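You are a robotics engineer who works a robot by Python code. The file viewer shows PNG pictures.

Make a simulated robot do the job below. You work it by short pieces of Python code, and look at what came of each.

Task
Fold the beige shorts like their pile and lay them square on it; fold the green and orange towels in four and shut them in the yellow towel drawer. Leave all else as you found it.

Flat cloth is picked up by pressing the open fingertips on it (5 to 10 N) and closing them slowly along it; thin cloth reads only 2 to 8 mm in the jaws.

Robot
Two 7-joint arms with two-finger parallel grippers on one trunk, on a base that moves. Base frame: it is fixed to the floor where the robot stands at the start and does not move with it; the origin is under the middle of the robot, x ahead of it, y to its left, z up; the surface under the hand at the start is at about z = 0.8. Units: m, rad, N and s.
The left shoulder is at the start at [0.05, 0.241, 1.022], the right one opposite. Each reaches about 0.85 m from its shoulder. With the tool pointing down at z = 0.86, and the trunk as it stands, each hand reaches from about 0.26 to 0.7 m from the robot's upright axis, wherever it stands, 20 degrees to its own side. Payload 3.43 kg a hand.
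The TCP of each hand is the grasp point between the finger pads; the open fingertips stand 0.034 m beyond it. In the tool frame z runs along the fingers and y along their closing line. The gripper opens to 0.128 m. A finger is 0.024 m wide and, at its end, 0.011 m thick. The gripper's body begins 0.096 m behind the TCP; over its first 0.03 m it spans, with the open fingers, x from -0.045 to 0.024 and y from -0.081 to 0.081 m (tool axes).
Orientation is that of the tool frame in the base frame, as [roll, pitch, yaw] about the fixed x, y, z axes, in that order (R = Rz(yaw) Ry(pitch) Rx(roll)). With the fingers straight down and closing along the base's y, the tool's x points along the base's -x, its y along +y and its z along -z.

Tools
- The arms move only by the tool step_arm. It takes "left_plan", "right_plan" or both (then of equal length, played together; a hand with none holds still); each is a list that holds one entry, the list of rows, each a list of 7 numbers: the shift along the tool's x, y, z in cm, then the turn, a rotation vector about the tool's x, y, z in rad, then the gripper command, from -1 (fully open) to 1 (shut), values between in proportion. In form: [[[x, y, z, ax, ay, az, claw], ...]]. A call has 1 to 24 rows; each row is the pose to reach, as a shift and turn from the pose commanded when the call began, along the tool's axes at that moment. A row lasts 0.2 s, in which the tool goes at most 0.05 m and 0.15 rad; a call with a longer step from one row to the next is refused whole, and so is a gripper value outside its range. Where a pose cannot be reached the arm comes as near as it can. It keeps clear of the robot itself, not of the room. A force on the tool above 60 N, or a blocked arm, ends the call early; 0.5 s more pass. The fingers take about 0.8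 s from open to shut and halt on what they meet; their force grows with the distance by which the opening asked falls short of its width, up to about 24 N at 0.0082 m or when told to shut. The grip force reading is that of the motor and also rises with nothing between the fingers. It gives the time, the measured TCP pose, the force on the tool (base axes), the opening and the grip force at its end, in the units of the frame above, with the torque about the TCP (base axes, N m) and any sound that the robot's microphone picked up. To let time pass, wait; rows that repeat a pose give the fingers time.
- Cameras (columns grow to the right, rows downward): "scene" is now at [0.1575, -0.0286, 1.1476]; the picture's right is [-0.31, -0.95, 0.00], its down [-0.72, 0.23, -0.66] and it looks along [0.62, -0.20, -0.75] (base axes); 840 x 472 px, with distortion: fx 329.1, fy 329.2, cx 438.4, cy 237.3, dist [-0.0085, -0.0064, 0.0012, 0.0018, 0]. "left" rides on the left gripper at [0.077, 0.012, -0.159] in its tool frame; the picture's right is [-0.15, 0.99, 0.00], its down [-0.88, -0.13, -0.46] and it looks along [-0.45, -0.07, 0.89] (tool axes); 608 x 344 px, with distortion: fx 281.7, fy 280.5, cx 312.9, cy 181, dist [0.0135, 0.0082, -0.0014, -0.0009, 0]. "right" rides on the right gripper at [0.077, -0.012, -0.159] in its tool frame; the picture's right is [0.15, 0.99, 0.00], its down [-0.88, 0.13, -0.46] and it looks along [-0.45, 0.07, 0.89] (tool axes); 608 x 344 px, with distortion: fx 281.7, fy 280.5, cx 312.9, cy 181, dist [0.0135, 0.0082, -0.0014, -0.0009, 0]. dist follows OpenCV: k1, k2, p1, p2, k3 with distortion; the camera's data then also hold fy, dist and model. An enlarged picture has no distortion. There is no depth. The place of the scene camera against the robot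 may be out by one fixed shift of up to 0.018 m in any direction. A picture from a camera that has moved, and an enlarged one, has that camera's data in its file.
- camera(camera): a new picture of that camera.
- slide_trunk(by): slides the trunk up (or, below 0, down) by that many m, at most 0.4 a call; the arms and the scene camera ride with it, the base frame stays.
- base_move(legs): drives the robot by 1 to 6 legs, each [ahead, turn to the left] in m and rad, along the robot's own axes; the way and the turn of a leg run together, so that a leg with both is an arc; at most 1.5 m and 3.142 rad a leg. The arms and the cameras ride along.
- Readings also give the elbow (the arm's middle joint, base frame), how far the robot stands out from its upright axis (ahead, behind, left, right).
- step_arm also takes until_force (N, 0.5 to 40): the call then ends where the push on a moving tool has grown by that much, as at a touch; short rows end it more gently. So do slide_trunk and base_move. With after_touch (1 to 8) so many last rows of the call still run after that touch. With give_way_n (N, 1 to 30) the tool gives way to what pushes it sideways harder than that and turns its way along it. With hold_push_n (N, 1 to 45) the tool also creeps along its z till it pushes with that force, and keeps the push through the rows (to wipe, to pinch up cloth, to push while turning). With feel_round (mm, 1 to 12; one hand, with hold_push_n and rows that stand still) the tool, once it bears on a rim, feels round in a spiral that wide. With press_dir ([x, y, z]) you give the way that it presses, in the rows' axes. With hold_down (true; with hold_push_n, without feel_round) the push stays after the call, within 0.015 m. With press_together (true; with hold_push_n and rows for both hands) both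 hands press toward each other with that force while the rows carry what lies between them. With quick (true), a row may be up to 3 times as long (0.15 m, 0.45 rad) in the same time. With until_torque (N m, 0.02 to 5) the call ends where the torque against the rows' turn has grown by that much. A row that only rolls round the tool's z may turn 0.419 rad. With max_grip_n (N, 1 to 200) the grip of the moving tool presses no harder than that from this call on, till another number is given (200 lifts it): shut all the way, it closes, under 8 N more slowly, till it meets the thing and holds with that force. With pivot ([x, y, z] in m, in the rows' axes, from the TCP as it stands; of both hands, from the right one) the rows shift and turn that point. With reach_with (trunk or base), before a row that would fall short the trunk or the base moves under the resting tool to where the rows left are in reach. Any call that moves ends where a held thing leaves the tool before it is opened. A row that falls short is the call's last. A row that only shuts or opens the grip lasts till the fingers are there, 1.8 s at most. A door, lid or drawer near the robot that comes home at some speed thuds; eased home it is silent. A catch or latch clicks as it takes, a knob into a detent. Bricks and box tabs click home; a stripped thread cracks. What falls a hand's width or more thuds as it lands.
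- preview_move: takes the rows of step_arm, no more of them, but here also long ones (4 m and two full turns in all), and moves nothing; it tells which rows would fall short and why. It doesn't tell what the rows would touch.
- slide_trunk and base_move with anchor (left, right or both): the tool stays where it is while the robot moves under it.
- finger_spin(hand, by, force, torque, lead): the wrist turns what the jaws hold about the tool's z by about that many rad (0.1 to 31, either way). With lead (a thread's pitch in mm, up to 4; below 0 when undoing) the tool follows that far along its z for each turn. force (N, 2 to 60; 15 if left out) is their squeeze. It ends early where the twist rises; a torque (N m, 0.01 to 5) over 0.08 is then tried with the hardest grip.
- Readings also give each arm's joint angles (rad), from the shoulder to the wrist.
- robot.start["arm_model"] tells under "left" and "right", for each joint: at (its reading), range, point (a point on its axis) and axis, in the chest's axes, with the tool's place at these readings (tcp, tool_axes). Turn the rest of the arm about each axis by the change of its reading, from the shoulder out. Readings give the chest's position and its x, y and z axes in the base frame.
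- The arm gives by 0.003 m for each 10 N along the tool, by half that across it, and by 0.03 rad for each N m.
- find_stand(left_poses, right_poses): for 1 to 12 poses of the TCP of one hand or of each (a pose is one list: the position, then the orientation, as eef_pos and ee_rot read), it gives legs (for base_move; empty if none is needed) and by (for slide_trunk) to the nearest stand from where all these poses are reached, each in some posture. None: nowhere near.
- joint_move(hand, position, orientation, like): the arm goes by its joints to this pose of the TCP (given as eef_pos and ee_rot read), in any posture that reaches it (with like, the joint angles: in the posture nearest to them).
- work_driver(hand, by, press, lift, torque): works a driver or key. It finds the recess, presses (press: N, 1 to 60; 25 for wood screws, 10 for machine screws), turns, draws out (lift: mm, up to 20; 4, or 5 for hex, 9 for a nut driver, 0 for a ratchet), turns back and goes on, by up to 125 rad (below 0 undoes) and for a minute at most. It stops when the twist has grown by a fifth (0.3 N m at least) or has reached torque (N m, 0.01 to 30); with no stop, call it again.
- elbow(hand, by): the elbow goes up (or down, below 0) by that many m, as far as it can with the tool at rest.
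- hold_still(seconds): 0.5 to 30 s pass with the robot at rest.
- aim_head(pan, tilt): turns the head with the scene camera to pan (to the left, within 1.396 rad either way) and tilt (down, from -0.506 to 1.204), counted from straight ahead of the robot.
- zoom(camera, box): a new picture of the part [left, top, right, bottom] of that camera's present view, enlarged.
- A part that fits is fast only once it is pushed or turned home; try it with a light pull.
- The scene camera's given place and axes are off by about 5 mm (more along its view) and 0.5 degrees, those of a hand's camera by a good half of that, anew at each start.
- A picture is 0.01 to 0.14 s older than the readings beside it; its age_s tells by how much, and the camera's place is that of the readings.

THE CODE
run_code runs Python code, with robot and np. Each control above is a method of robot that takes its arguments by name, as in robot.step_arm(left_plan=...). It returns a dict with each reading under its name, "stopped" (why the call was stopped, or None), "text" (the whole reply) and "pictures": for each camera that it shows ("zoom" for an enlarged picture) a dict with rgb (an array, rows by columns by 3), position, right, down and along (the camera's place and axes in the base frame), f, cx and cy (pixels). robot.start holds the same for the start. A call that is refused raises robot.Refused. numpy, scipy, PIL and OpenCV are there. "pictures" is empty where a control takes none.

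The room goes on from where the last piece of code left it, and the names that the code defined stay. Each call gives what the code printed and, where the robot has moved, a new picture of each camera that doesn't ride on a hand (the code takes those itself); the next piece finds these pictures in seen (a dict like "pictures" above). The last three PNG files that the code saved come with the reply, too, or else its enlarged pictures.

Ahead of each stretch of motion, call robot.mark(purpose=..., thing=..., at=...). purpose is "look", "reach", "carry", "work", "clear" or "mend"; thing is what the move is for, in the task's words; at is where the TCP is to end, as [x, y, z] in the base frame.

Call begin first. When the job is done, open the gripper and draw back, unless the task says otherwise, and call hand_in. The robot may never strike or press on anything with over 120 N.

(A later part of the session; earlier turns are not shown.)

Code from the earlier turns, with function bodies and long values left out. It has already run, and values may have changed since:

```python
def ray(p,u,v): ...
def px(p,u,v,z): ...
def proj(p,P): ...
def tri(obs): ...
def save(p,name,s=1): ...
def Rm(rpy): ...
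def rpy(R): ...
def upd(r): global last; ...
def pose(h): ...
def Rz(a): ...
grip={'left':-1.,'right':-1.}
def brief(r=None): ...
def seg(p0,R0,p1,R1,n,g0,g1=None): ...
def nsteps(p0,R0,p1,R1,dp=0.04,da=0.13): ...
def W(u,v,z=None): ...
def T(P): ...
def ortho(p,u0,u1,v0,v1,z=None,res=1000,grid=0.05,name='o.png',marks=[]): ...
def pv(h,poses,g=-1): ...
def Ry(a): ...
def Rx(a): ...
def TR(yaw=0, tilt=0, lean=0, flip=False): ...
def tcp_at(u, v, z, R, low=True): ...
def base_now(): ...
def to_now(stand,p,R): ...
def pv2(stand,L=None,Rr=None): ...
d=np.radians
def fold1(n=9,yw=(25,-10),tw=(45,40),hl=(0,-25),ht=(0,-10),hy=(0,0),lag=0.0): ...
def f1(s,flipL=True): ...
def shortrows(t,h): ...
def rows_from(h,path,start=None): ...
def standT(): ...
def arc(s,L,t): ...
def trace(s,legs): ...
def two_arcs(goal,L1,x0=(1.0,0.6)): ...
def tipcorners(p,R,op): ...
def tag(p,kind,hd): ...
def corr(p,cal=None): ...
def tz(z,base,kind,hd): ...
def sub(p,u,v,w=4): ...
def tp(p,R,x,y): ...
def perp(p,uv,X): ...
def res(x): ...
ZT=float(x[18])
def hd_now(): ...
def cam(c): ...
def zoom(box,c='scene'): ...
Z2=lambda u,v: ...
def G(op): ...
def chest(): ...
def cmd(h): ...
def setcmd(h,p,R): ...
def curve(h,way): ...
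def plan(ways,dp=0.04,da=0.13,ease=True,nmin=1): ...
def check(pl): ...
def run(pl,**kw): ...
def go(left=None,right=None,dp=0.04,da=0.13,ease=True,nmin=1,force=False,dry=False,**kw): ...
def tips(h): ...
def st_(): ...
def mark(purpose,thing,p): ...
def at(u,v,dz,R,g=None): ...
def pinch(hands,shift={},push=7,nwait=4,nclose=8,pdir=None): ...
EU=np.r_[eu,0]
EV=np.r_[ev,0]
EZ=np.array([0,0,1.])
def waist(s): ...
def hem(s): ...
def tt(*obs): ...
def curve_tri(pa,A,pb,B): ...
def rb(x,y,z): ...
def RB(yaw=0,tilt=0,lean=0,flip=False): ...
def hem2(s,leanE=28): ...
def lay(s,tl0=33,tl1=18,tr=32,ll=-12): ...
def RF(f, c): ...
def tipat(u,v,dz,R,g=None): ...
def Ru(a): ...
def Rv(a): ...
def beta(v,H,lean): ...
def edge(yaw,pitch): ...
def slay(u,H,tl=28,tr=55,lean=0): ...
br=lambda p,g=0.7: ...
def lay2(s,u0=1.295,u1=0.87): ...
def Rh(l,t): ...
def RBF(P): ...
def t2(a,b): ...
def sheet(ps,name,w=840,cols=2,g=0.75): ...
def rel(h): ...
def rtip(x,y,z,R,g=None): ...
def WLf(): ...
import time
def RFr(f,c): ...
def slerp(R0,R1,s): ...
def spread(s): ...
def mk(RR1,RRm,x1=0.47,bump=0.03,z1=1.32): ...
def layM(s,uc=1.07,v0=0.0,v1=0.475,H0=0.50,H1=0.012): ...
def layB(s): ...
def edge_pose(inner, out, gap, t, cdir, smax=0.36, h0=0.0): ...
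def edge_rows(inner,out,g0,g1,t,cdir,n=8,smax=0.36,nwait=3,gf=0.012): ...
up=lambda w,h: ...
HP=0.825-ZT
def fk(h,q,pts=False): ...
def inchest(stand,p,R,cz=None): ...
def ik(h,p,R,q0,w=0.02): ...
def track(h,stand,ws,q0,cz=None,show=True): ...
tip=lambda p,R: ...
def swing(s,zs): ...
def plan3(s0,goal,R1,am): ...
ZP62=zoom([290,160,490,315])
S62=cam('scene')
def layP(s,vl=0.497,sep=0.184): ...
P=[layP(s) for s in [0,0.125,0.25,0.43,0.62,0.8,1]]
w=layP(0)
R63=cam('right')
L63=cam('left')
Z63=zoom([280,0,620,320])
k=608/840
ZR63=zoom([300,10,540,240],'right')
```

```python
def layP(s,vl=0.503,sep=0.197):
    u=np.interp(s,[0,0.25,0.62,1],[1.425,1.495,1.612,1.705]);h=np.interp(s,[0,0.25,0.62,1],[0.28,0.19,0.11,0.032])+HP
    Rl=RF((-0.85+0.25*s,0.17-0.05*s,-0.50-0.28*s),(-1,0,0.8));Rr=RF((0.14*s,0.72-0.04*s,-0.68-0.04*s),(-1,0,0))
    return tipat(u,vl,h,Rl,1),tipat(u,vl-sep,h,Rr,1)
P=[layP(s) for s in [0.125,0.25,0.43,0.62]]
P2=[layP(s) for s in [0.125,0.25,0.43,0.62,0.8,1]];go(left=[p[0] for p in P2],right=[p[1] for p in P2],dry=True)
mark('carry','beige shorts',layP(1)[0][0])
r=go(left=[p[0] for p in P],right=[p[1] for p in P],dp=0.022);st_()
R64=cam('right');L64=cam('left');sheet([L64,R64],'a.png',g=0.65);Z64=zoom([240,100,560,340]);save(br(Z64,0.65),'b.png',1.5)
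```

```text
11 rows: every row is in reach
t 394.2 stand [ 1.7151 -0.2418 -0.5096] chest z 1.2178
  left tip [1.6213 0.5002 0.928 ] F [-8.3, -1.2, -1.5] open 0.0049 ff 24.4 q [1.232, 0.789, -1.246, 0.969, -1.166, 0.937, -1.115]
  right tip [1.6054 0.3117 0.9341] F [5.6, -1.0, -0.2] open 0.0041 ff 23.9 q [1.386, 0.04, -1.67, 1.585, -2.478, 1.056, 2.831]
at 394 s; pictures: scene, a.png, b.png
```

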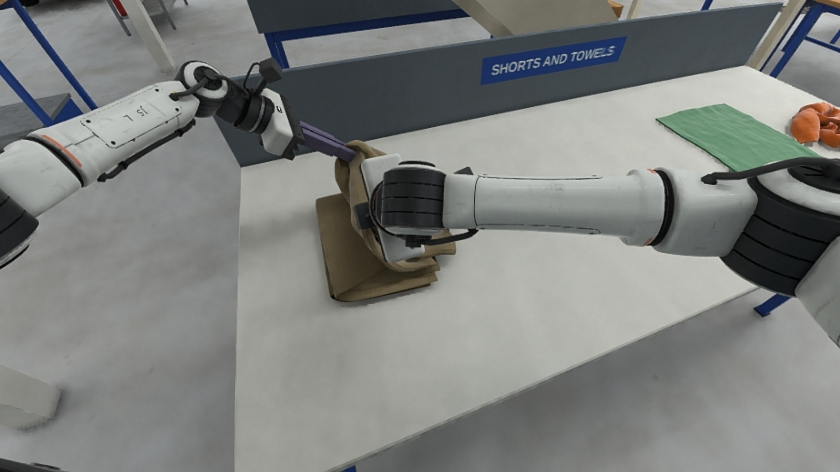

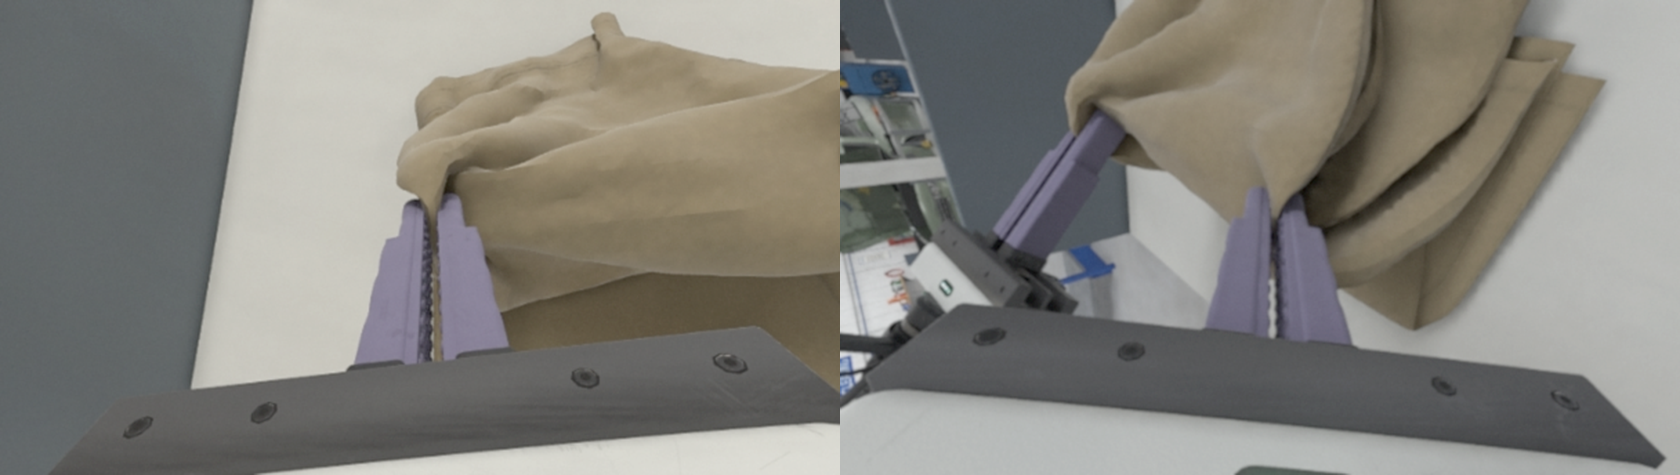

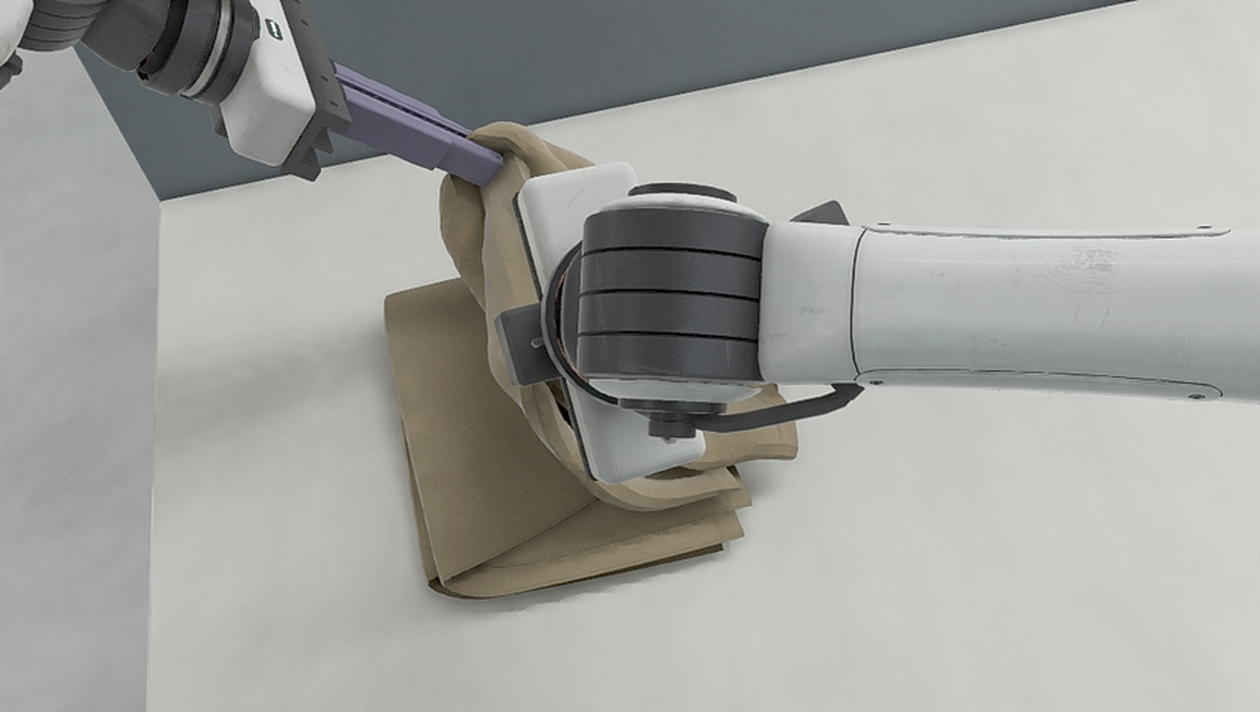

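```python
P=[layP(s,vl=0.502,sep=0.194) for s in [0.8,1]]
r=go(left=[p[0] for p in P],right=[p[1] for p in P],dp=0.02);st_()
R65=cam('right');L65=cam('left');sheet([L65,R65],'a.png',g=0.65);Z65=zoom([240,100,560,340]);save(br(Z65,0.65),'b.png',1.5)
ortho(L65,1.38,1.80,0.15,0.60,z=0.84,res=1800,name='c.png')
```

```text
t 396.3 stand [ 1.7151 -0.2418 -0.5096] chest z 1.2181
  left tip [1.7136 0.498  0.8509] F [-11.0, -0.4, 0.5] open 0.005 ff 23.8 q [1.136, 0.857, -1.264, 0.887, -1.162, 0.998, -1.258]
  right tip [1.6958 0.3086 0.8565] F [8.6, -2.3, -0.2] open 0.0041 ff 24.2 q [1.218, -0.204, -1.756, 1.335, -2.602, 0.981, 2.894]
at 396 s; pictures: scene, a.png, b.png, c.png
```

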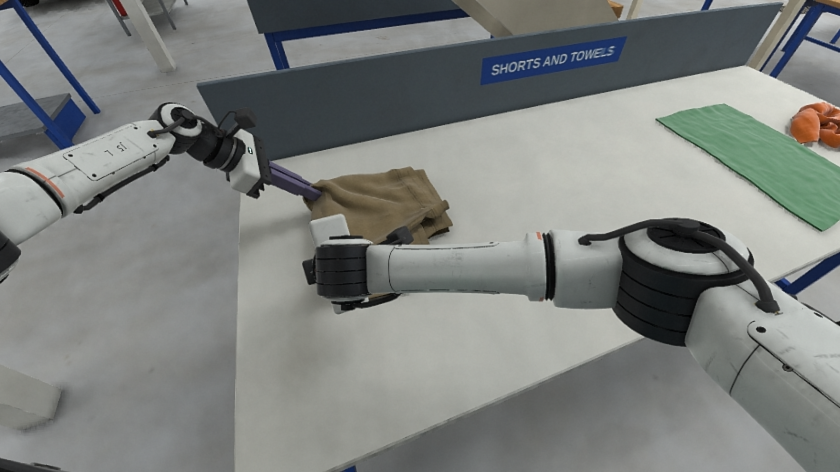

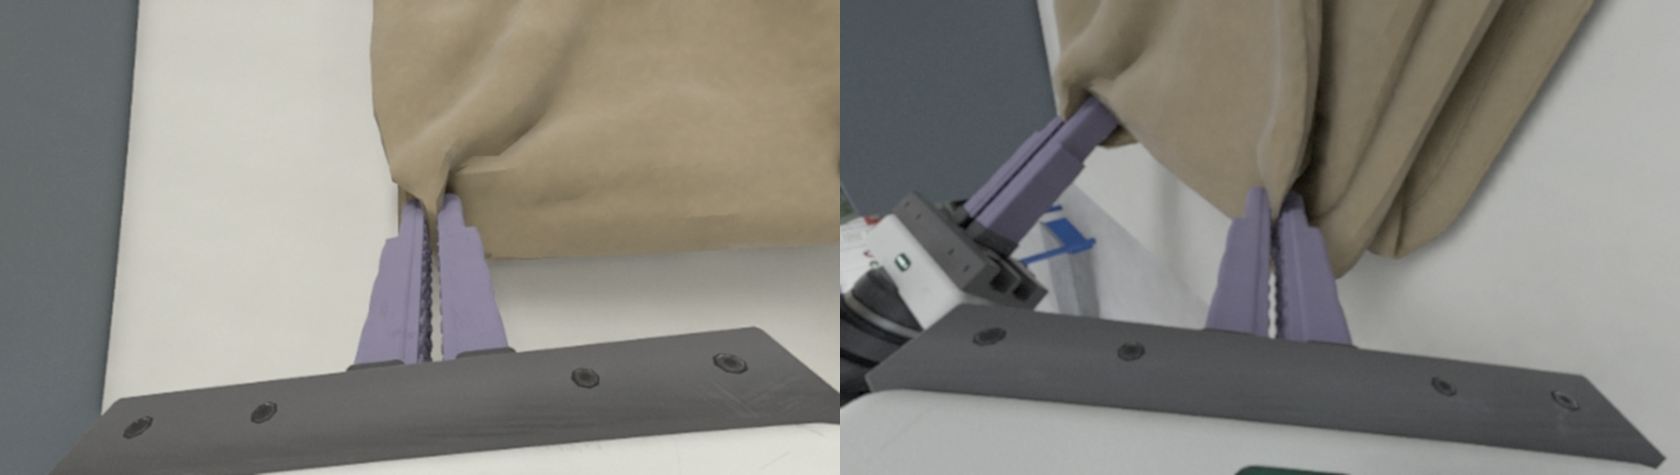

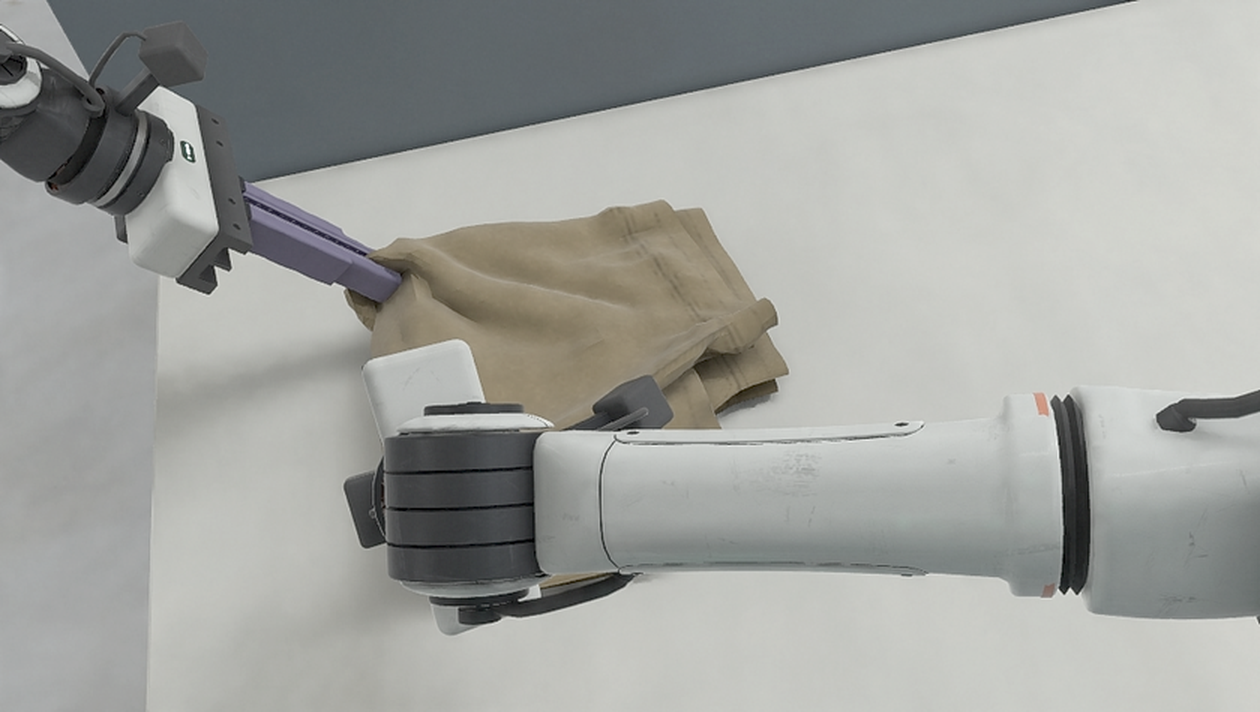

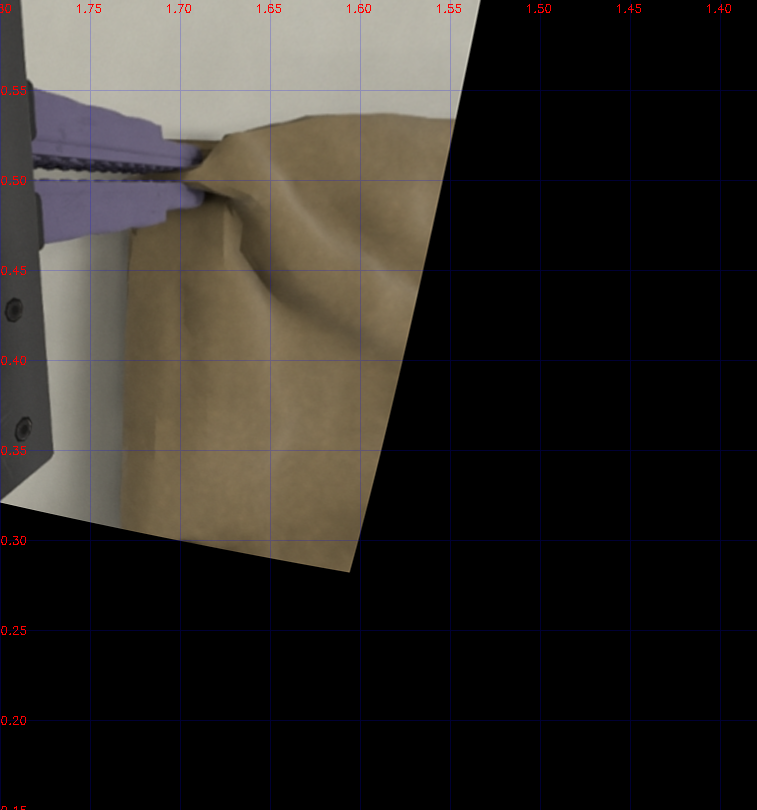

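```python
pL,RL=cmd('left');pR,RR=cmd('right')
yR=RR[:,1]*np.sign(RR[2,1])  # toward the upper finger
RR2=RF((0.32,0.62,-0.72),(-1,0.3,0));RR3=RF((0.45,0.35,-0.82),(-0.6,1,0))
tRr=T(tip(pR,RR))
WL=[(pL+0.008*EV,RL,G(0.026)),(pL+0.040*EV-0.003*EZ,RL,G(0.026)),(pL+0.044*EV+0.02*EZ+0.015*EU,RL,G(0.03)),(pL+0.02*EV+0.07*EZ+0.05*EU,RL,G(0.04)),(pL-0.03*EV+0.11*EZ+0.07*EU,RL,G(0.05))]
WR=[(pR,RR,1),(pR+0.003*EV,RR,1),(pR+0.008*yR+0.003*EV,RR,G(0.02)),tipat(tRr[0]-0.004,tRr[1]-0.05,tRr[2]-ZT+0.022,RR2,G(0.022)),tipat(1.56,0.25,0.15,RR3,G(0.05))]
go(left=WL,right=WR,dry=True)
```

```text
12 rows: every row is in reach
at 396 s; pictures: scene
```

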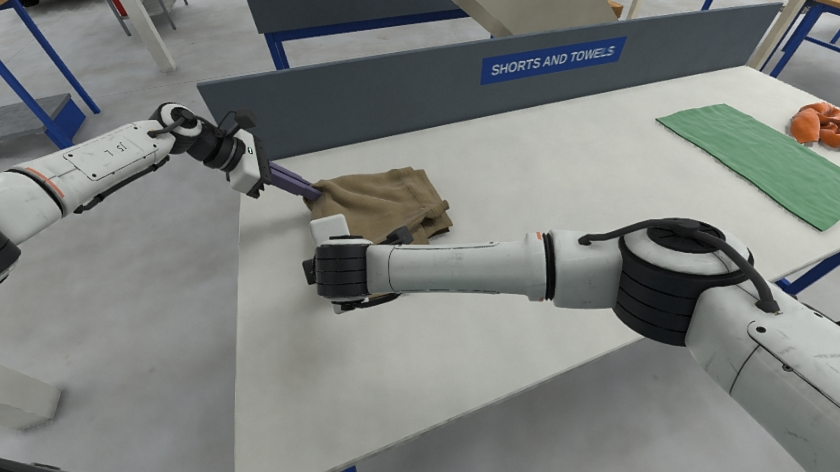

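```python
def seq(h,ways):
    # ways: list of (pose,n rows); linear, explicit timing
    p0,R0=cmd(h);g0=grip[h];out=[]
    for (p,R,g),n in ways:
        g=g0 if g is None else g
        for i in range(1,n+1): out.append((p0+(p-p0)*i/n,slerp(R0,R,i/n),g if abs(g-g0)>0 and (g>=0.99 or g0>=0.99) else g0+(g-g0)*i/n))
        p0,R0,g0=p,R,g
    return out
def pad(a,n): return a+[a[-1]]*(n-len(a))
SL=seq('left',[((pL-0.003*EV,RL,G(0.026)),2),((pL+0.006*EV,RL,G(0.026)),1),(WL[1],3),(WL[2],2),(WL[3],3),(WL[4],4)])
SR=seq('right',[((pR,RR,1),4),((pR+0.008*yR,RR,G(0.02)),3),(tipat(tRr[0]-0.002,tRr[1]-0.055,tRr[2]-ZT+0.016,RR2,G(0.02)),4),(tipat(1.66,0.235,0.115,slerp(RR2,RR3,0.3),G(0.03)),3),(tipat(1.50,0.25,0.16,RR3,G(0.05)),6)])
n=max(len(SL),len(SR));pl={'left':pad(SL,n),'right':pad(SR,n)};print(check(pl))
mark('clear','beige shorts',SR[-1][0])
r=run(pl);st_()
S66=cam('scene');Z66=zoom([280,140,500,320]);save(br(Z66,0.7),'a.png',1.5);ortho(Z66,1.38,1.80,0.15,0.60,z=0.84,res=1800,name='b.png')
L66=cam('left');R66=cam('right');sheet([L66,R66],'c.png')
```

```text
every row is in reach
t 400.8 stand [ 1.7151 -0.2418 -0.5096] chest z 1.2182
  left tip [1.7862 0.4718 0.9618] F [-1.8, -3.0, -0.7] open 0.05 ff 0.1 q [1.255, 1.178, -1.232, 1.241, -1.176, 1.134, -1.096]
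  right tip [1.5035 0.243  0.959 ] F [-0.8, 1.0, -0.9] open 0.0499 ff 0.1 q [1.581, 0.421, -1.702, 1.468, -1.272, 0.894, 0.983]
at 401 s; pictures: scene, a.png, b.png, c.png
```

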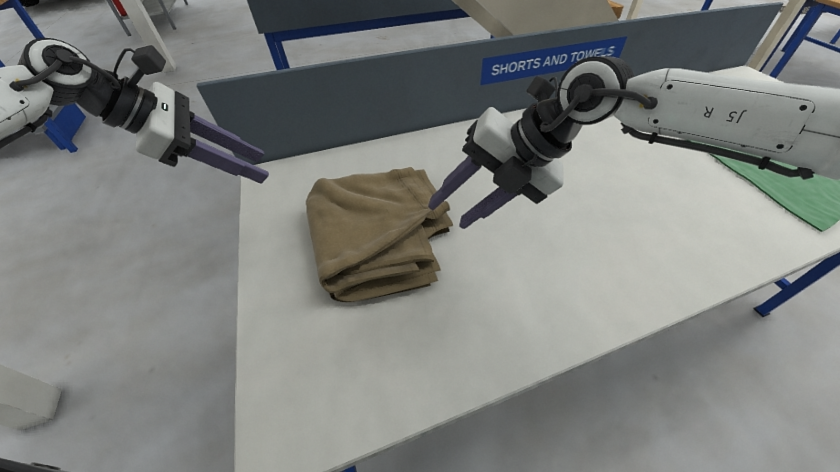

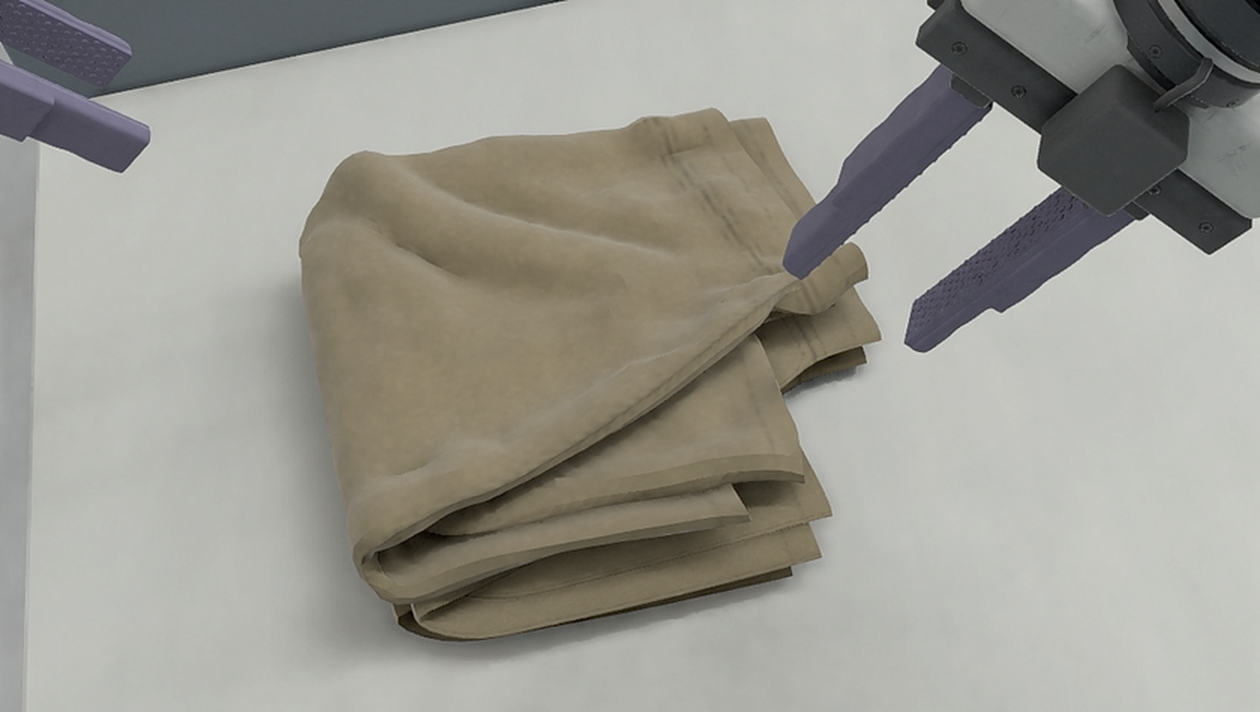

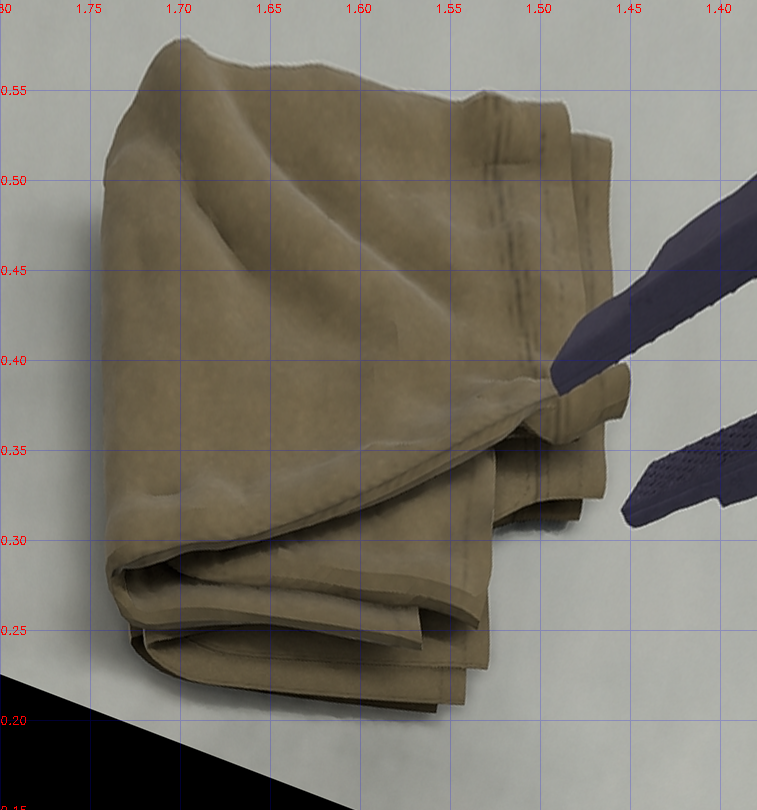

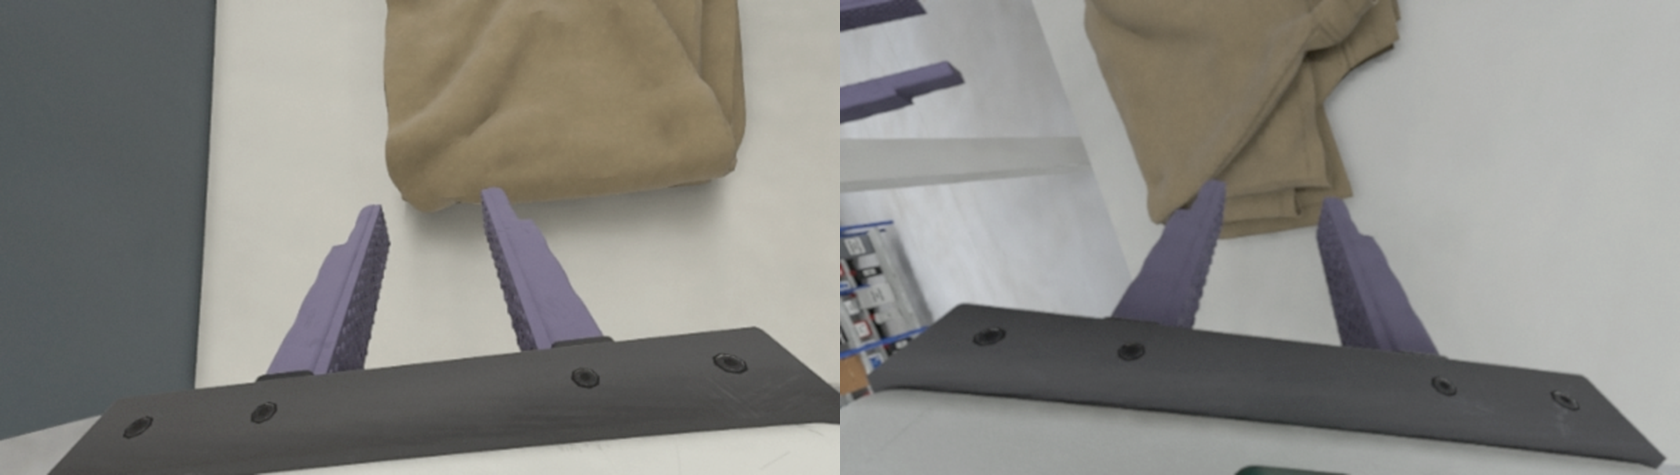

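```python
ZR66=zoom([160,0,440,185],'right');ZL66=zoom([260,0,560,170],'left');save(br(ZR66),'a.png',2);save(br(ZL66),'b.png',2)
Z66b=zoom([395,180,475,250]);save(br(Z66b),'c.png',1.5)
```

```text
at 401 s; pictures: a.png, b.png, c.png
```

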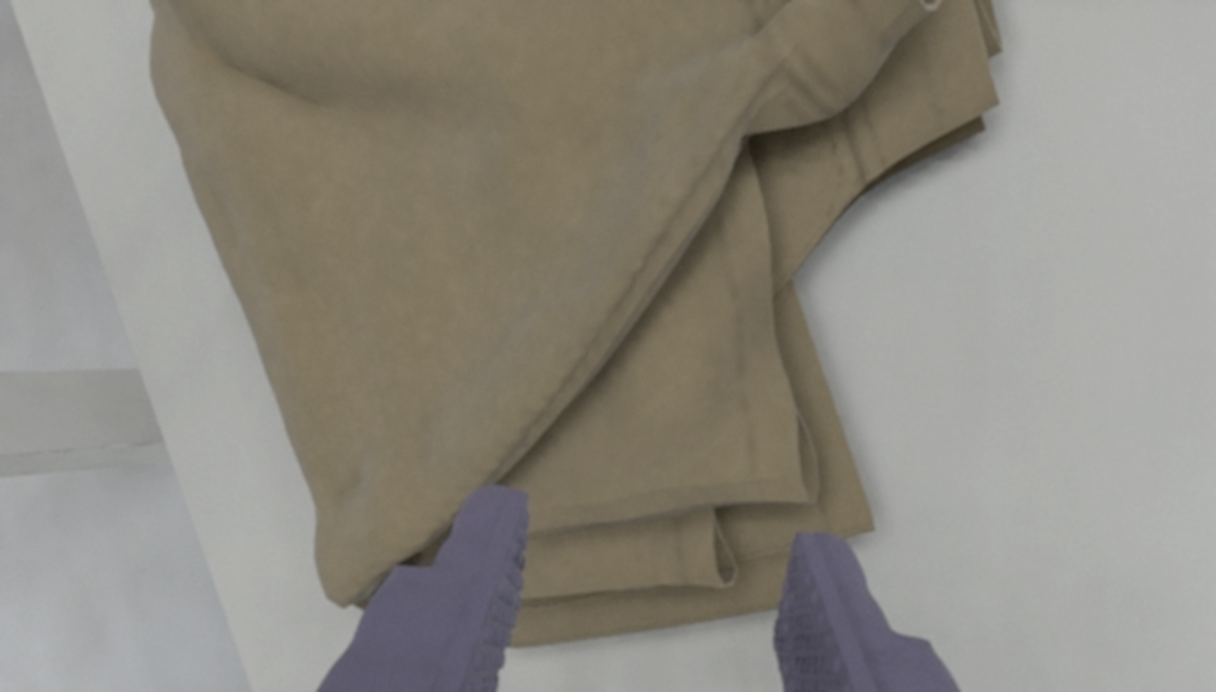

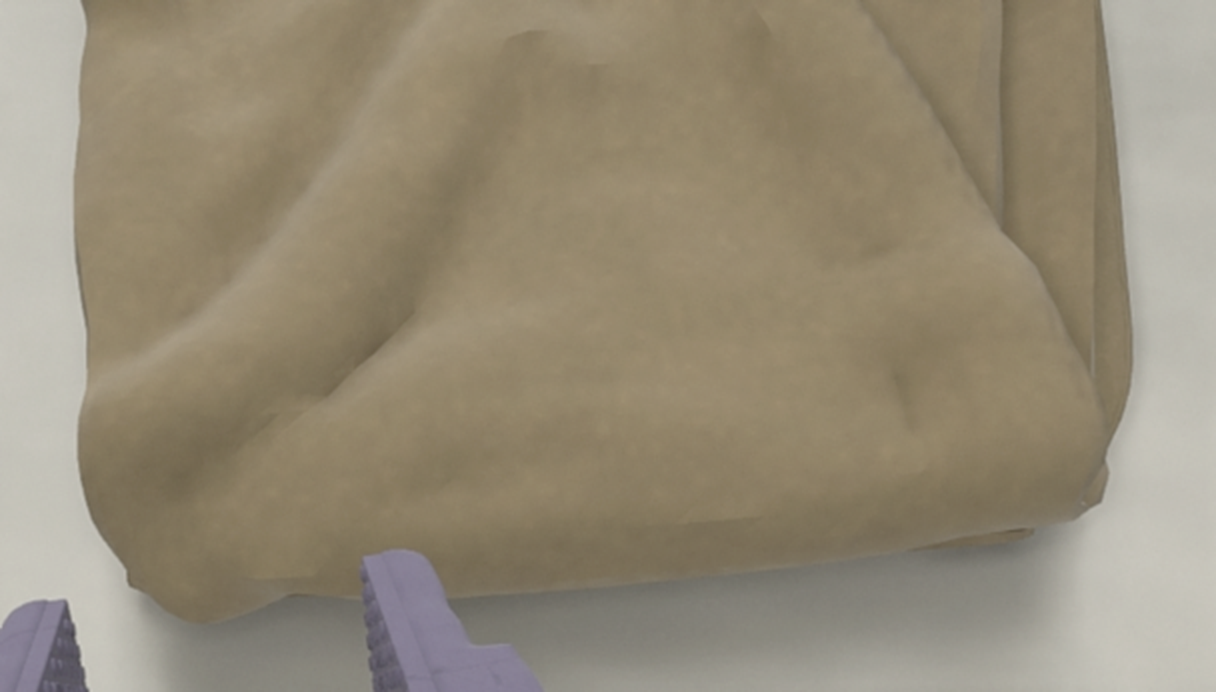

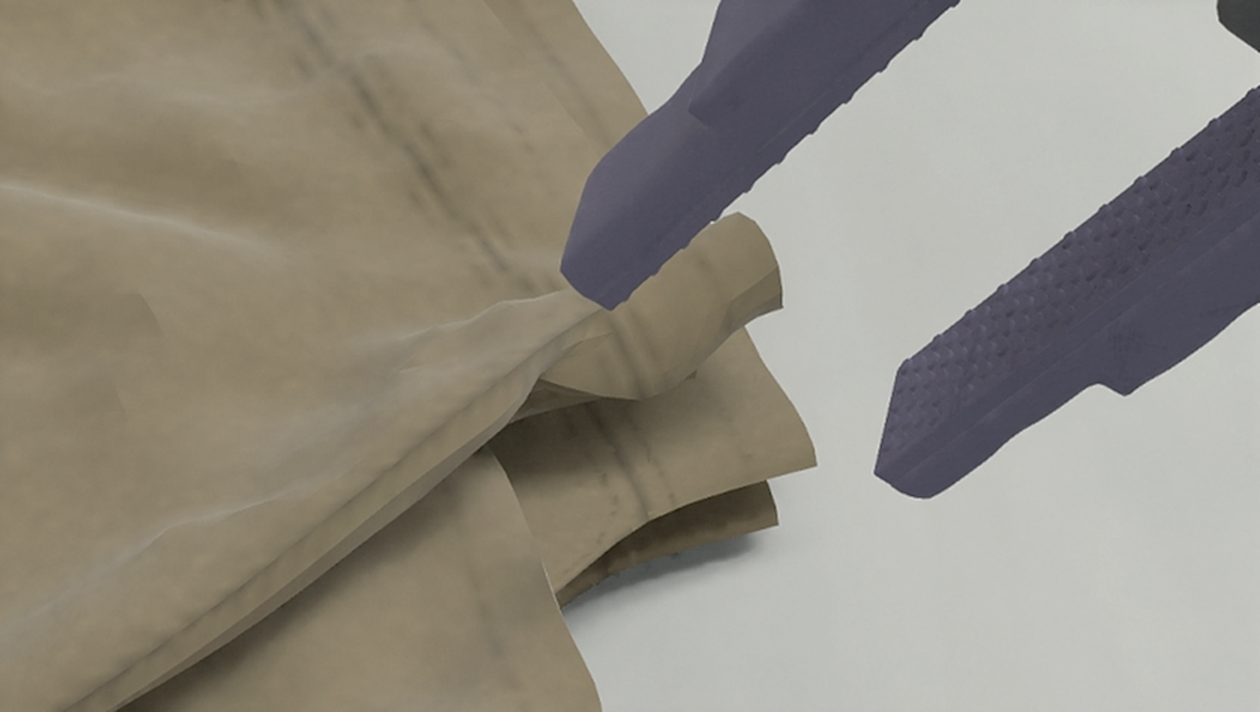

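```python
def t3(name,*obs):
    X,e=tri([(p,x/s,y/s) for p,x,y,s in obs]);print(name,np.round(T(X)-[0,0,ZT],4),np.round(e,4));return T(X)
t3('hem top',(Z66,803,480,1.5),(ZR66,812,502,2));t3('hem bottom',(Z66,748,518,1.5),(ZR66,730,585,2));t3('pile hem',(Z66,831,515,1.5),(ZR66,874,530,2))
t3('pile waist corner',(Z66b,816,465,1.5),(ZR66,998,103,2));t3('waist corner',(Z66b,782,306,1.5),(ZR66,930,8,2));t3('waist notch',(Z66b,540,380,1.5),(ZR66,748,135,2));t3('waist roll low',(Z66b,643,400,1.5),(ZR66,830,118,2))
t3('valley',(Z66,405,252,1.5),(ZL66,330,398,2),(ZR66,262,82,2))
t3('fold near',(Z66,375,552,1.5),(ZL66,1100,420,2))
for z in (0.84,0.85,0.86,0.87): print(z,[np.round(T(px(Z66,x/1.5,y/1.5,z))[:2],3) for x,y in[(712,108),(540,135),(362,152),(301,245),(353,550)]],[np.round(T(px(ZL66,x/2,y/2,z))[:2],3) for x,y in[(78,200),(80,440),(200,622),(700,578)]])
```

```text
hem top [1.5307 0.2532 0.0338] [0.0044 0.0044]
hem bottom [1.5635 0.2364 0.0405] [0.005 0.005]
pile hem [1.5211 0.2395 0.0181] [0.0047 0.0047]
pile waist corner [1.4544 0.3382 0.0179] [0.0043 0.0043]
waist corner [1.4562 0.3565 0.0487] [0.0037 0.0037]
waist notch [1.5104 0.3526 0.0494] [0.0043 0.0043]
waist roll low [1.4901 0.3482 0.041 ] [0.0039 0.0039]
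valley [1.6815 0.4556 0.0553] [0.0065 0.0032 0.0069]
fold near [1.7216 0.267  0.0671] [0.0064 0.0064]
0.84 [array([1.488, 0.542]), array([1.594, 0.555]), array([1.697, 0.577]), array([1.741, 0.507]), array([1.741, 0.289])] [array([1.591, 0.536]), array([1.675, 0.537]), array([1.737, 0.501]), array([1.738, 0.359])]
0.85 [array([1.492, 0.529]), array([1.595, 0.542]), array([1.697, 0.564]), array([1.739, 0.494]), array([1.739, 0.281])] [array([1.598, 0.533]), array([1.679, 0.534]), array([1.74 , 0.499]), array([1.741, 0.361])]
0.86 [array([1.495, 0.517]), array([1.596, 0.528]), array([1.696, 0.55 ]), array([1.737, 0.482]), array([1.737, 0.273])] [array([1.605, 0.53 ]), array([1.684, 0.531]), array([1.743, 0.497]), array([1.744, 0.364])]
0.87 [array([1.498, 0.504]), array([1.598, 0.515]), array([1.695, 0.537]), array([1.735, 0.47 ]), array([1.735, 0.265])] [array([1.613, 0.527]), array([1.689, 0.528]), array([1.746, 0.495]), array([1.747, 0.366])]
at 401 s; pictures: none, as the robot has not moved
```

```python
Rl1=TR(d(-90),d(25),flip=True);Rr1=TR(d(17),d(32),flip=True)
hz=lambda z:z-ZT
WL=[at(1.722,0.43,hz(0.895),Rl1,G(0.10)),at(1.720,0.43,hz(0.846),Rl1,G(0.10))]
WR=[at(1.527,0.362,hz(0.885),Rr1,G(0.095)),at(1.527,0.358,hz(0.838),Rr1,G(0.095))]
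Rl2=TR(d(-35),d(22),flip=True);Rr2=TR(d(12),d(18),flip=True)
WL2=[at(1.70,0.445,hz(0.90),slerp(Rl1,Rl2,0.3),G(0.10)),at(1.643,0.487,hz(0.895),Rl2,G(0.10)),at(1.643,0.487,hz(0.846),Rl2,G(0.10))]
WR2=[at(1.55,0.345,hz(0.895),slerp(Rr1,Rr2,0.2),G(0.08)),at(1.672,0.303,hz(0.895),Rr2,G(0.08)),at(1.672,0.303,hz(0.846),Rr2,G(0.08))]
go(left=WL+WL2,right=WR+WR2,dry=True)
```

```text
23 rows: right hand would fall short: row 18, 19, 20, 21, 22, 23 (row 18: the arm would meet the robot's body; short by 0.009 m and 0.017 rad; no clear posture reaches the last pose from here; it does with the tool turned by [0.14, -0.209, 0.052] rad about the base axes; with reach_with the robot looks for a place from which the rows are in reach)
at 401 s; pictures: scene
```

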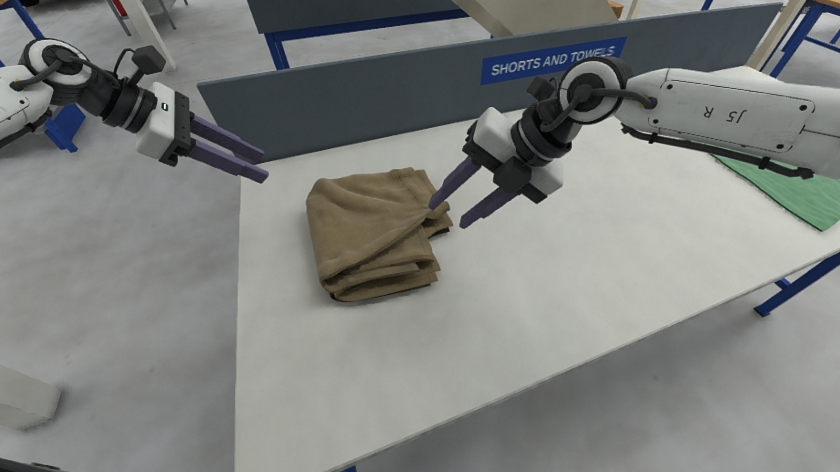

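```python
Rl1=TR(d(-90),d(15),flip=True)
WL=[at(1.724,0.375,hz(0.90),Rl1,G(0.12)),at(1.720,0.372,hz(0.846),Rl1,G(0.12))]
WR=[at(1.527,0.366,hz(0.885),Rr1,G(0.095)),at(1.527,0.358,hz(0.838),Rr1,G(0.095))]
mark('work','beige shorts',WL[-1][0])
r=go(left=WL,right=WR,dp=0.03);st_()
Z67=zoom([280,140,500,320]);save(br(Z67,0.7),'a.png',1.5)
```

```text
t 403.7 stand [ 1.7151 -0.2418 -0.5096] chest z 1.2183
  left tip [1.7207 0.3721 0.8478] F [-1.7, -1.7, 0.3] open 0.1201 ff 0.0 q [1.265, 0.962, -1.463, 1.477, -1.585, 1.183, -0.585]
  right tip [1.5278 0.3545 0.8384] F [0.2, 0.8, 2.4] open 0.0949 ff 0.0 q [1.438, -0.068, -1.897, 0.946, -1.667, 0.698, 0.316]
at 404 s; pictures: scene, a.png
```

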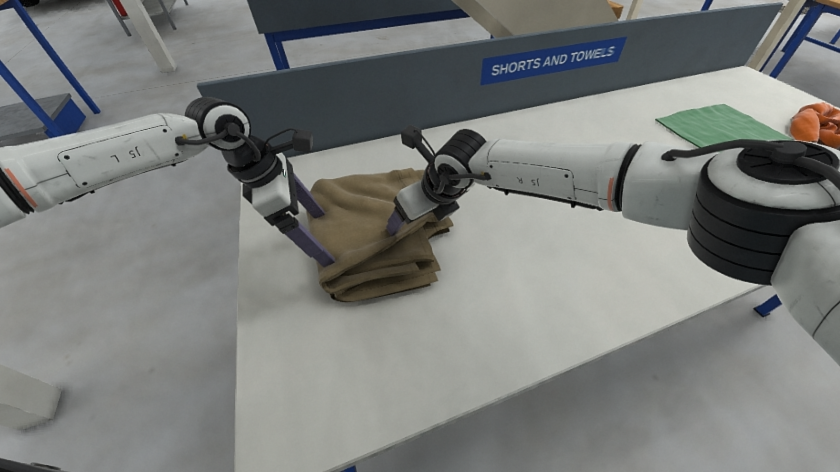

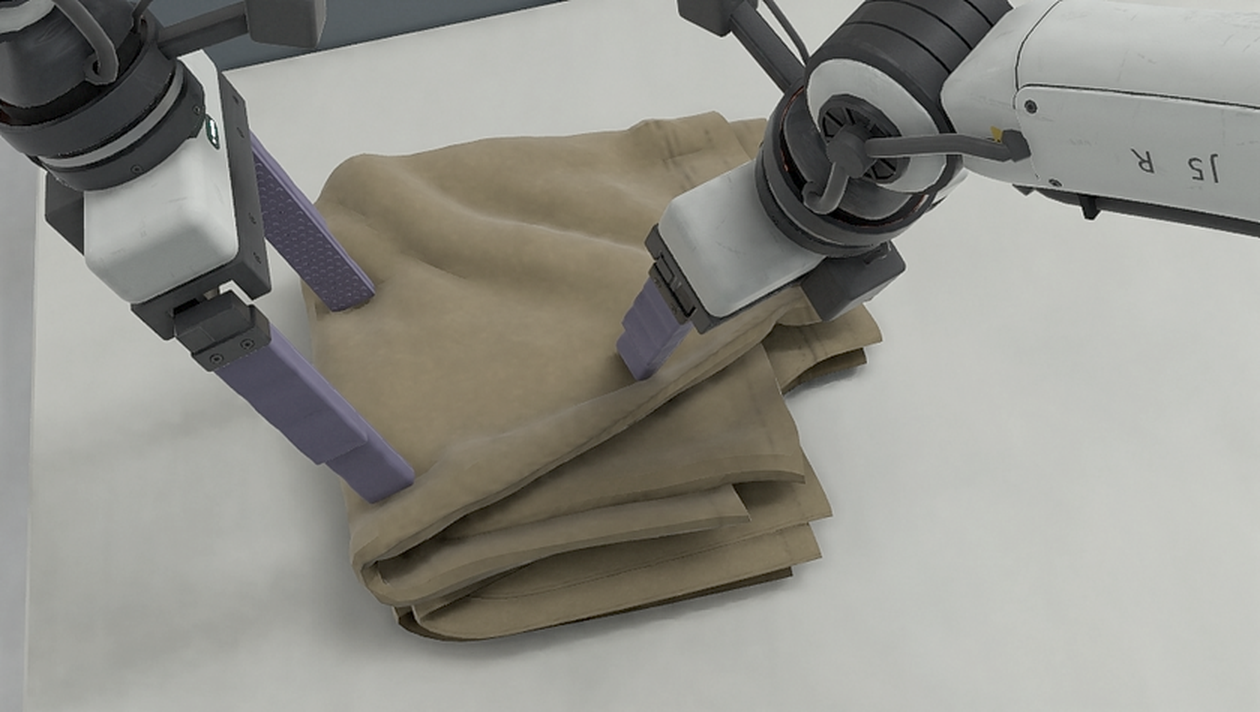

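```python
pl={h:[(*cmd(h),grip[h])]*6 for h in('left','right')}
r=run(pl,hold_push_n=5);st_()
Z68=zoom([280,140,500,320]);save(br(Z68,0.7),'a.png',1.5)
```

```text
t 405.4 stand [ 1.7151 -0.2418 -0.5096] chest z 1.2182
  left tip [1.7175 0.3724 0.8366] F [-0.2, -1.8, 2.7] open 0.1199 ff 0.1 q [1.246, 0.946, -1.468, 1.456, -1.593, 1.162, -0.588]
  right tip [1.5284 0.3552 0.8359] F [-0.7, 0.4, 2.7] open 0.0949 ff 0.0 q [1.431, -0.075, -1.897, 0.932, -1.665, 0.696, 0.307]
at 405 s; pictures: scene, a.png
```

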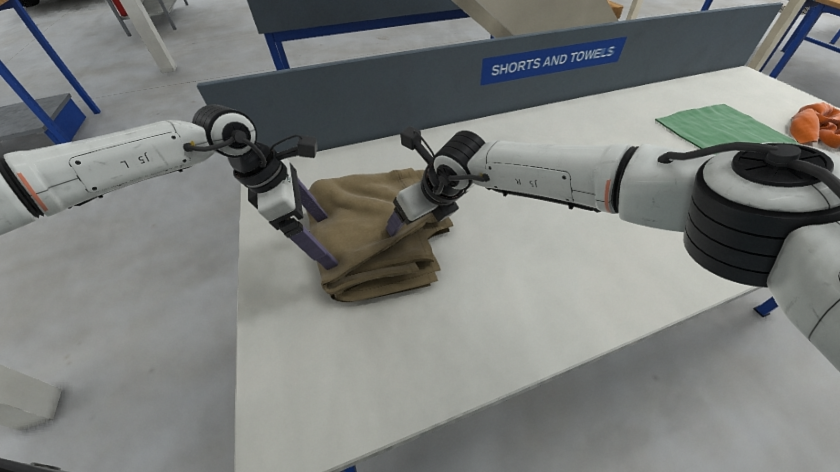

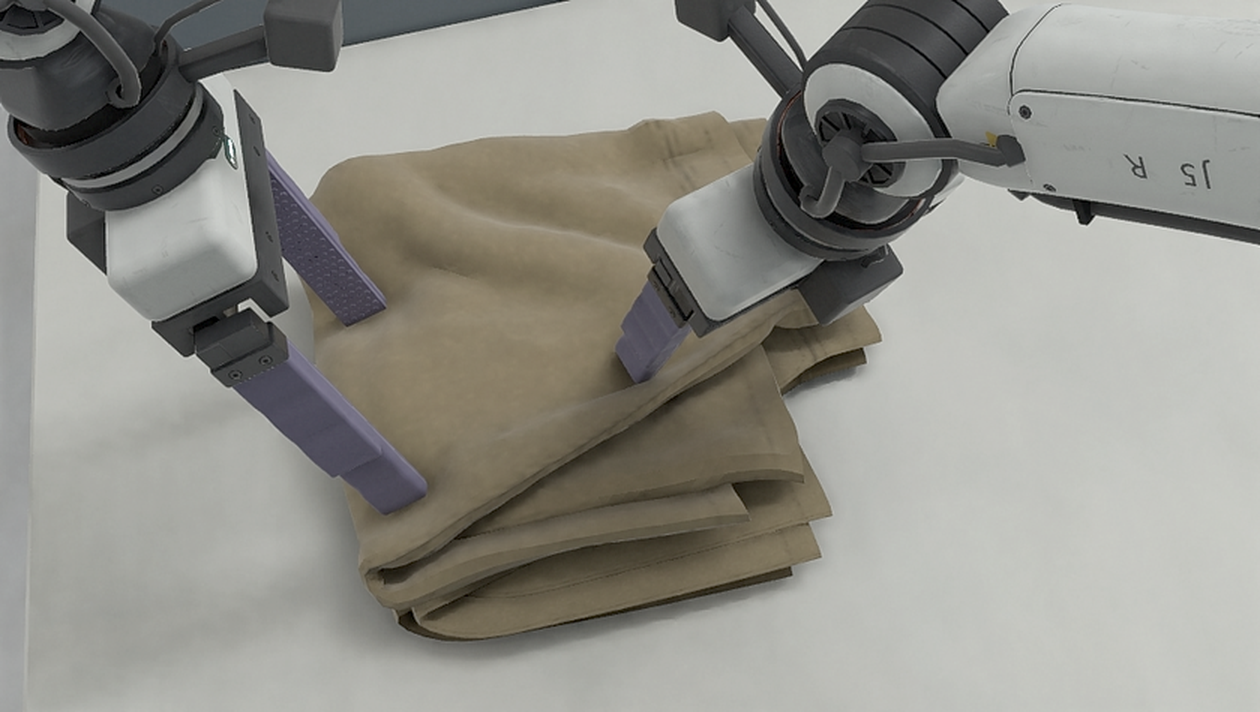

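```python
pL,RL=cmd('left');pR,RR=cmd('right')
Rl2=TR(d(-36),d(18),flip=True)
WL2=[(pL+0.05*EZ,RL,G(0.11)),at(1.652,0.485,hz(0.895),Rl2,G(0.10)),at(1.652,0.485,hz(0.837),Rl2,G(0.10))]
Rpark=TR(d(0),d(10),flip=True)
WR2=[(pR+0.05*EZ,RR,G(0.095)),at(1.42,0.27,0.15,slerp(RR,Rpark,0.5),G(0.07)),at(1.33,0.16,0.17,Rpark,G(0.05))]
mark('work','beige shorts',WL2[-1][0])
r=go(left=WL2,right=WR2,dp=0.035);st_()
Z69=zoom([280,140,500,320]);save(br(Z69,0.7),'a.png',1.5)
```

```text
t 409.1 stand [ 1.7151 -0.2418 -0.5096] chest z 1.2182
  left tip [1.6518 0.4857 0.8376] F [0.3, -0.5, 3.6] open 0.0992 ff 0.0 q [1.302, 0.579, -1.456, 0.948, -1.822, 1.114, 0.276]
  right tip [1.3299 0.1605 0.9687] F [0.3, 0.1, -1.1] open 0.05 ff 0.1 q [1.826, 0.546, -1.881, 1.545, -1.426, 1.25, 0.457]
at 409 s; pictures: scene, a.png
```

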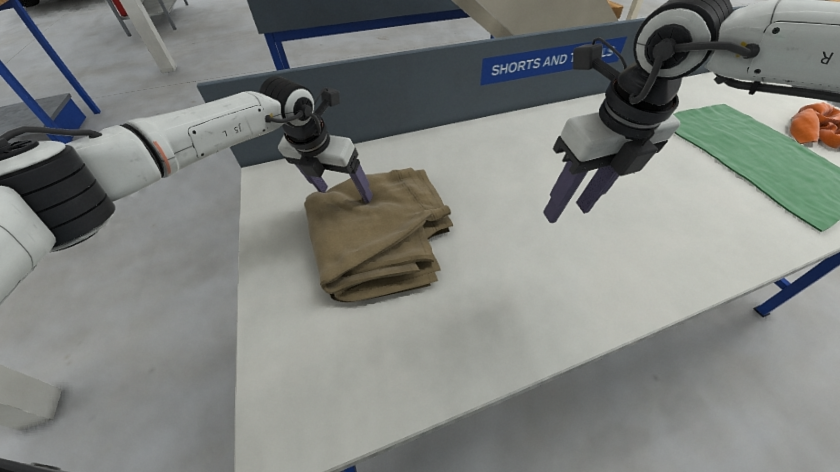

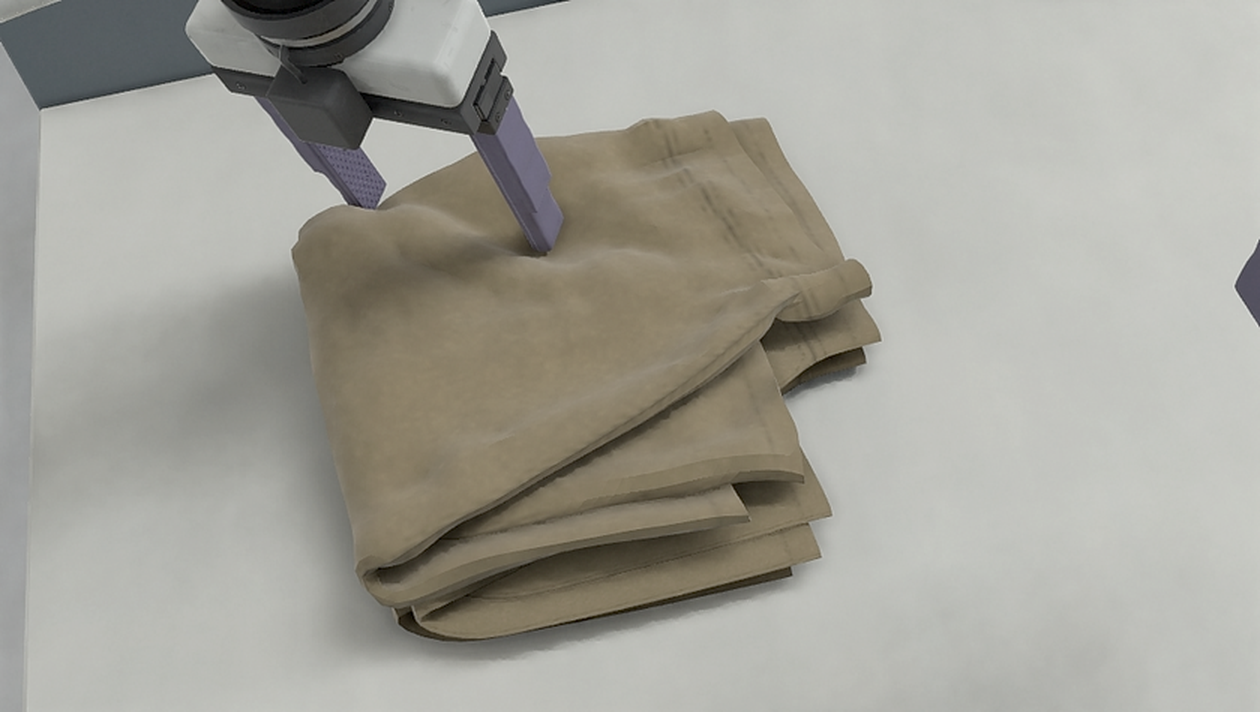

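```python
pL,RL=cmd('left')
RpL=RB(0,d(5),flip=True)
WL=[(pL+0.06*EZ,RL,G(0.09)),at(1.72,0.36,0.16,slerp(RL,RpL,0.5),G(0.06)),at(1.78,0.20,0.17,RpL,G(0.05))]
mark('clear','beige shorts',WL[-1][0])
r=go(left=WL);st_()
Z70=zoom([280,140,500,320]);save(br(Z70,0.7),'a.png',1.5);ortho(Z70,1.38,1.80,0.15,0.60,z=0.84,res=1800,name='b.png');S70=cam('scene')
```

```text
t 412.5 stand [ 1.7151 -0.2418 -0.5096] chest z 1.218
  left tip [1.7797 0.1999 0.9685] F [-1.3, -1.8, -0.6] open 0.0491 ff 0.1 q [1.501, 1.208, -1.415, 2.293, -1.611, 1.62, 1.082]
  right tip [1.3303 0.1608 0.9689] F [0.0, 1.0, -1.2] open 0.05 ff 0.1 q [1.827, 0.545, -1.881, 1.541, -1.424, 1.253, 0.457]
at 413 s; pictures: scene, a.png, b.png
```

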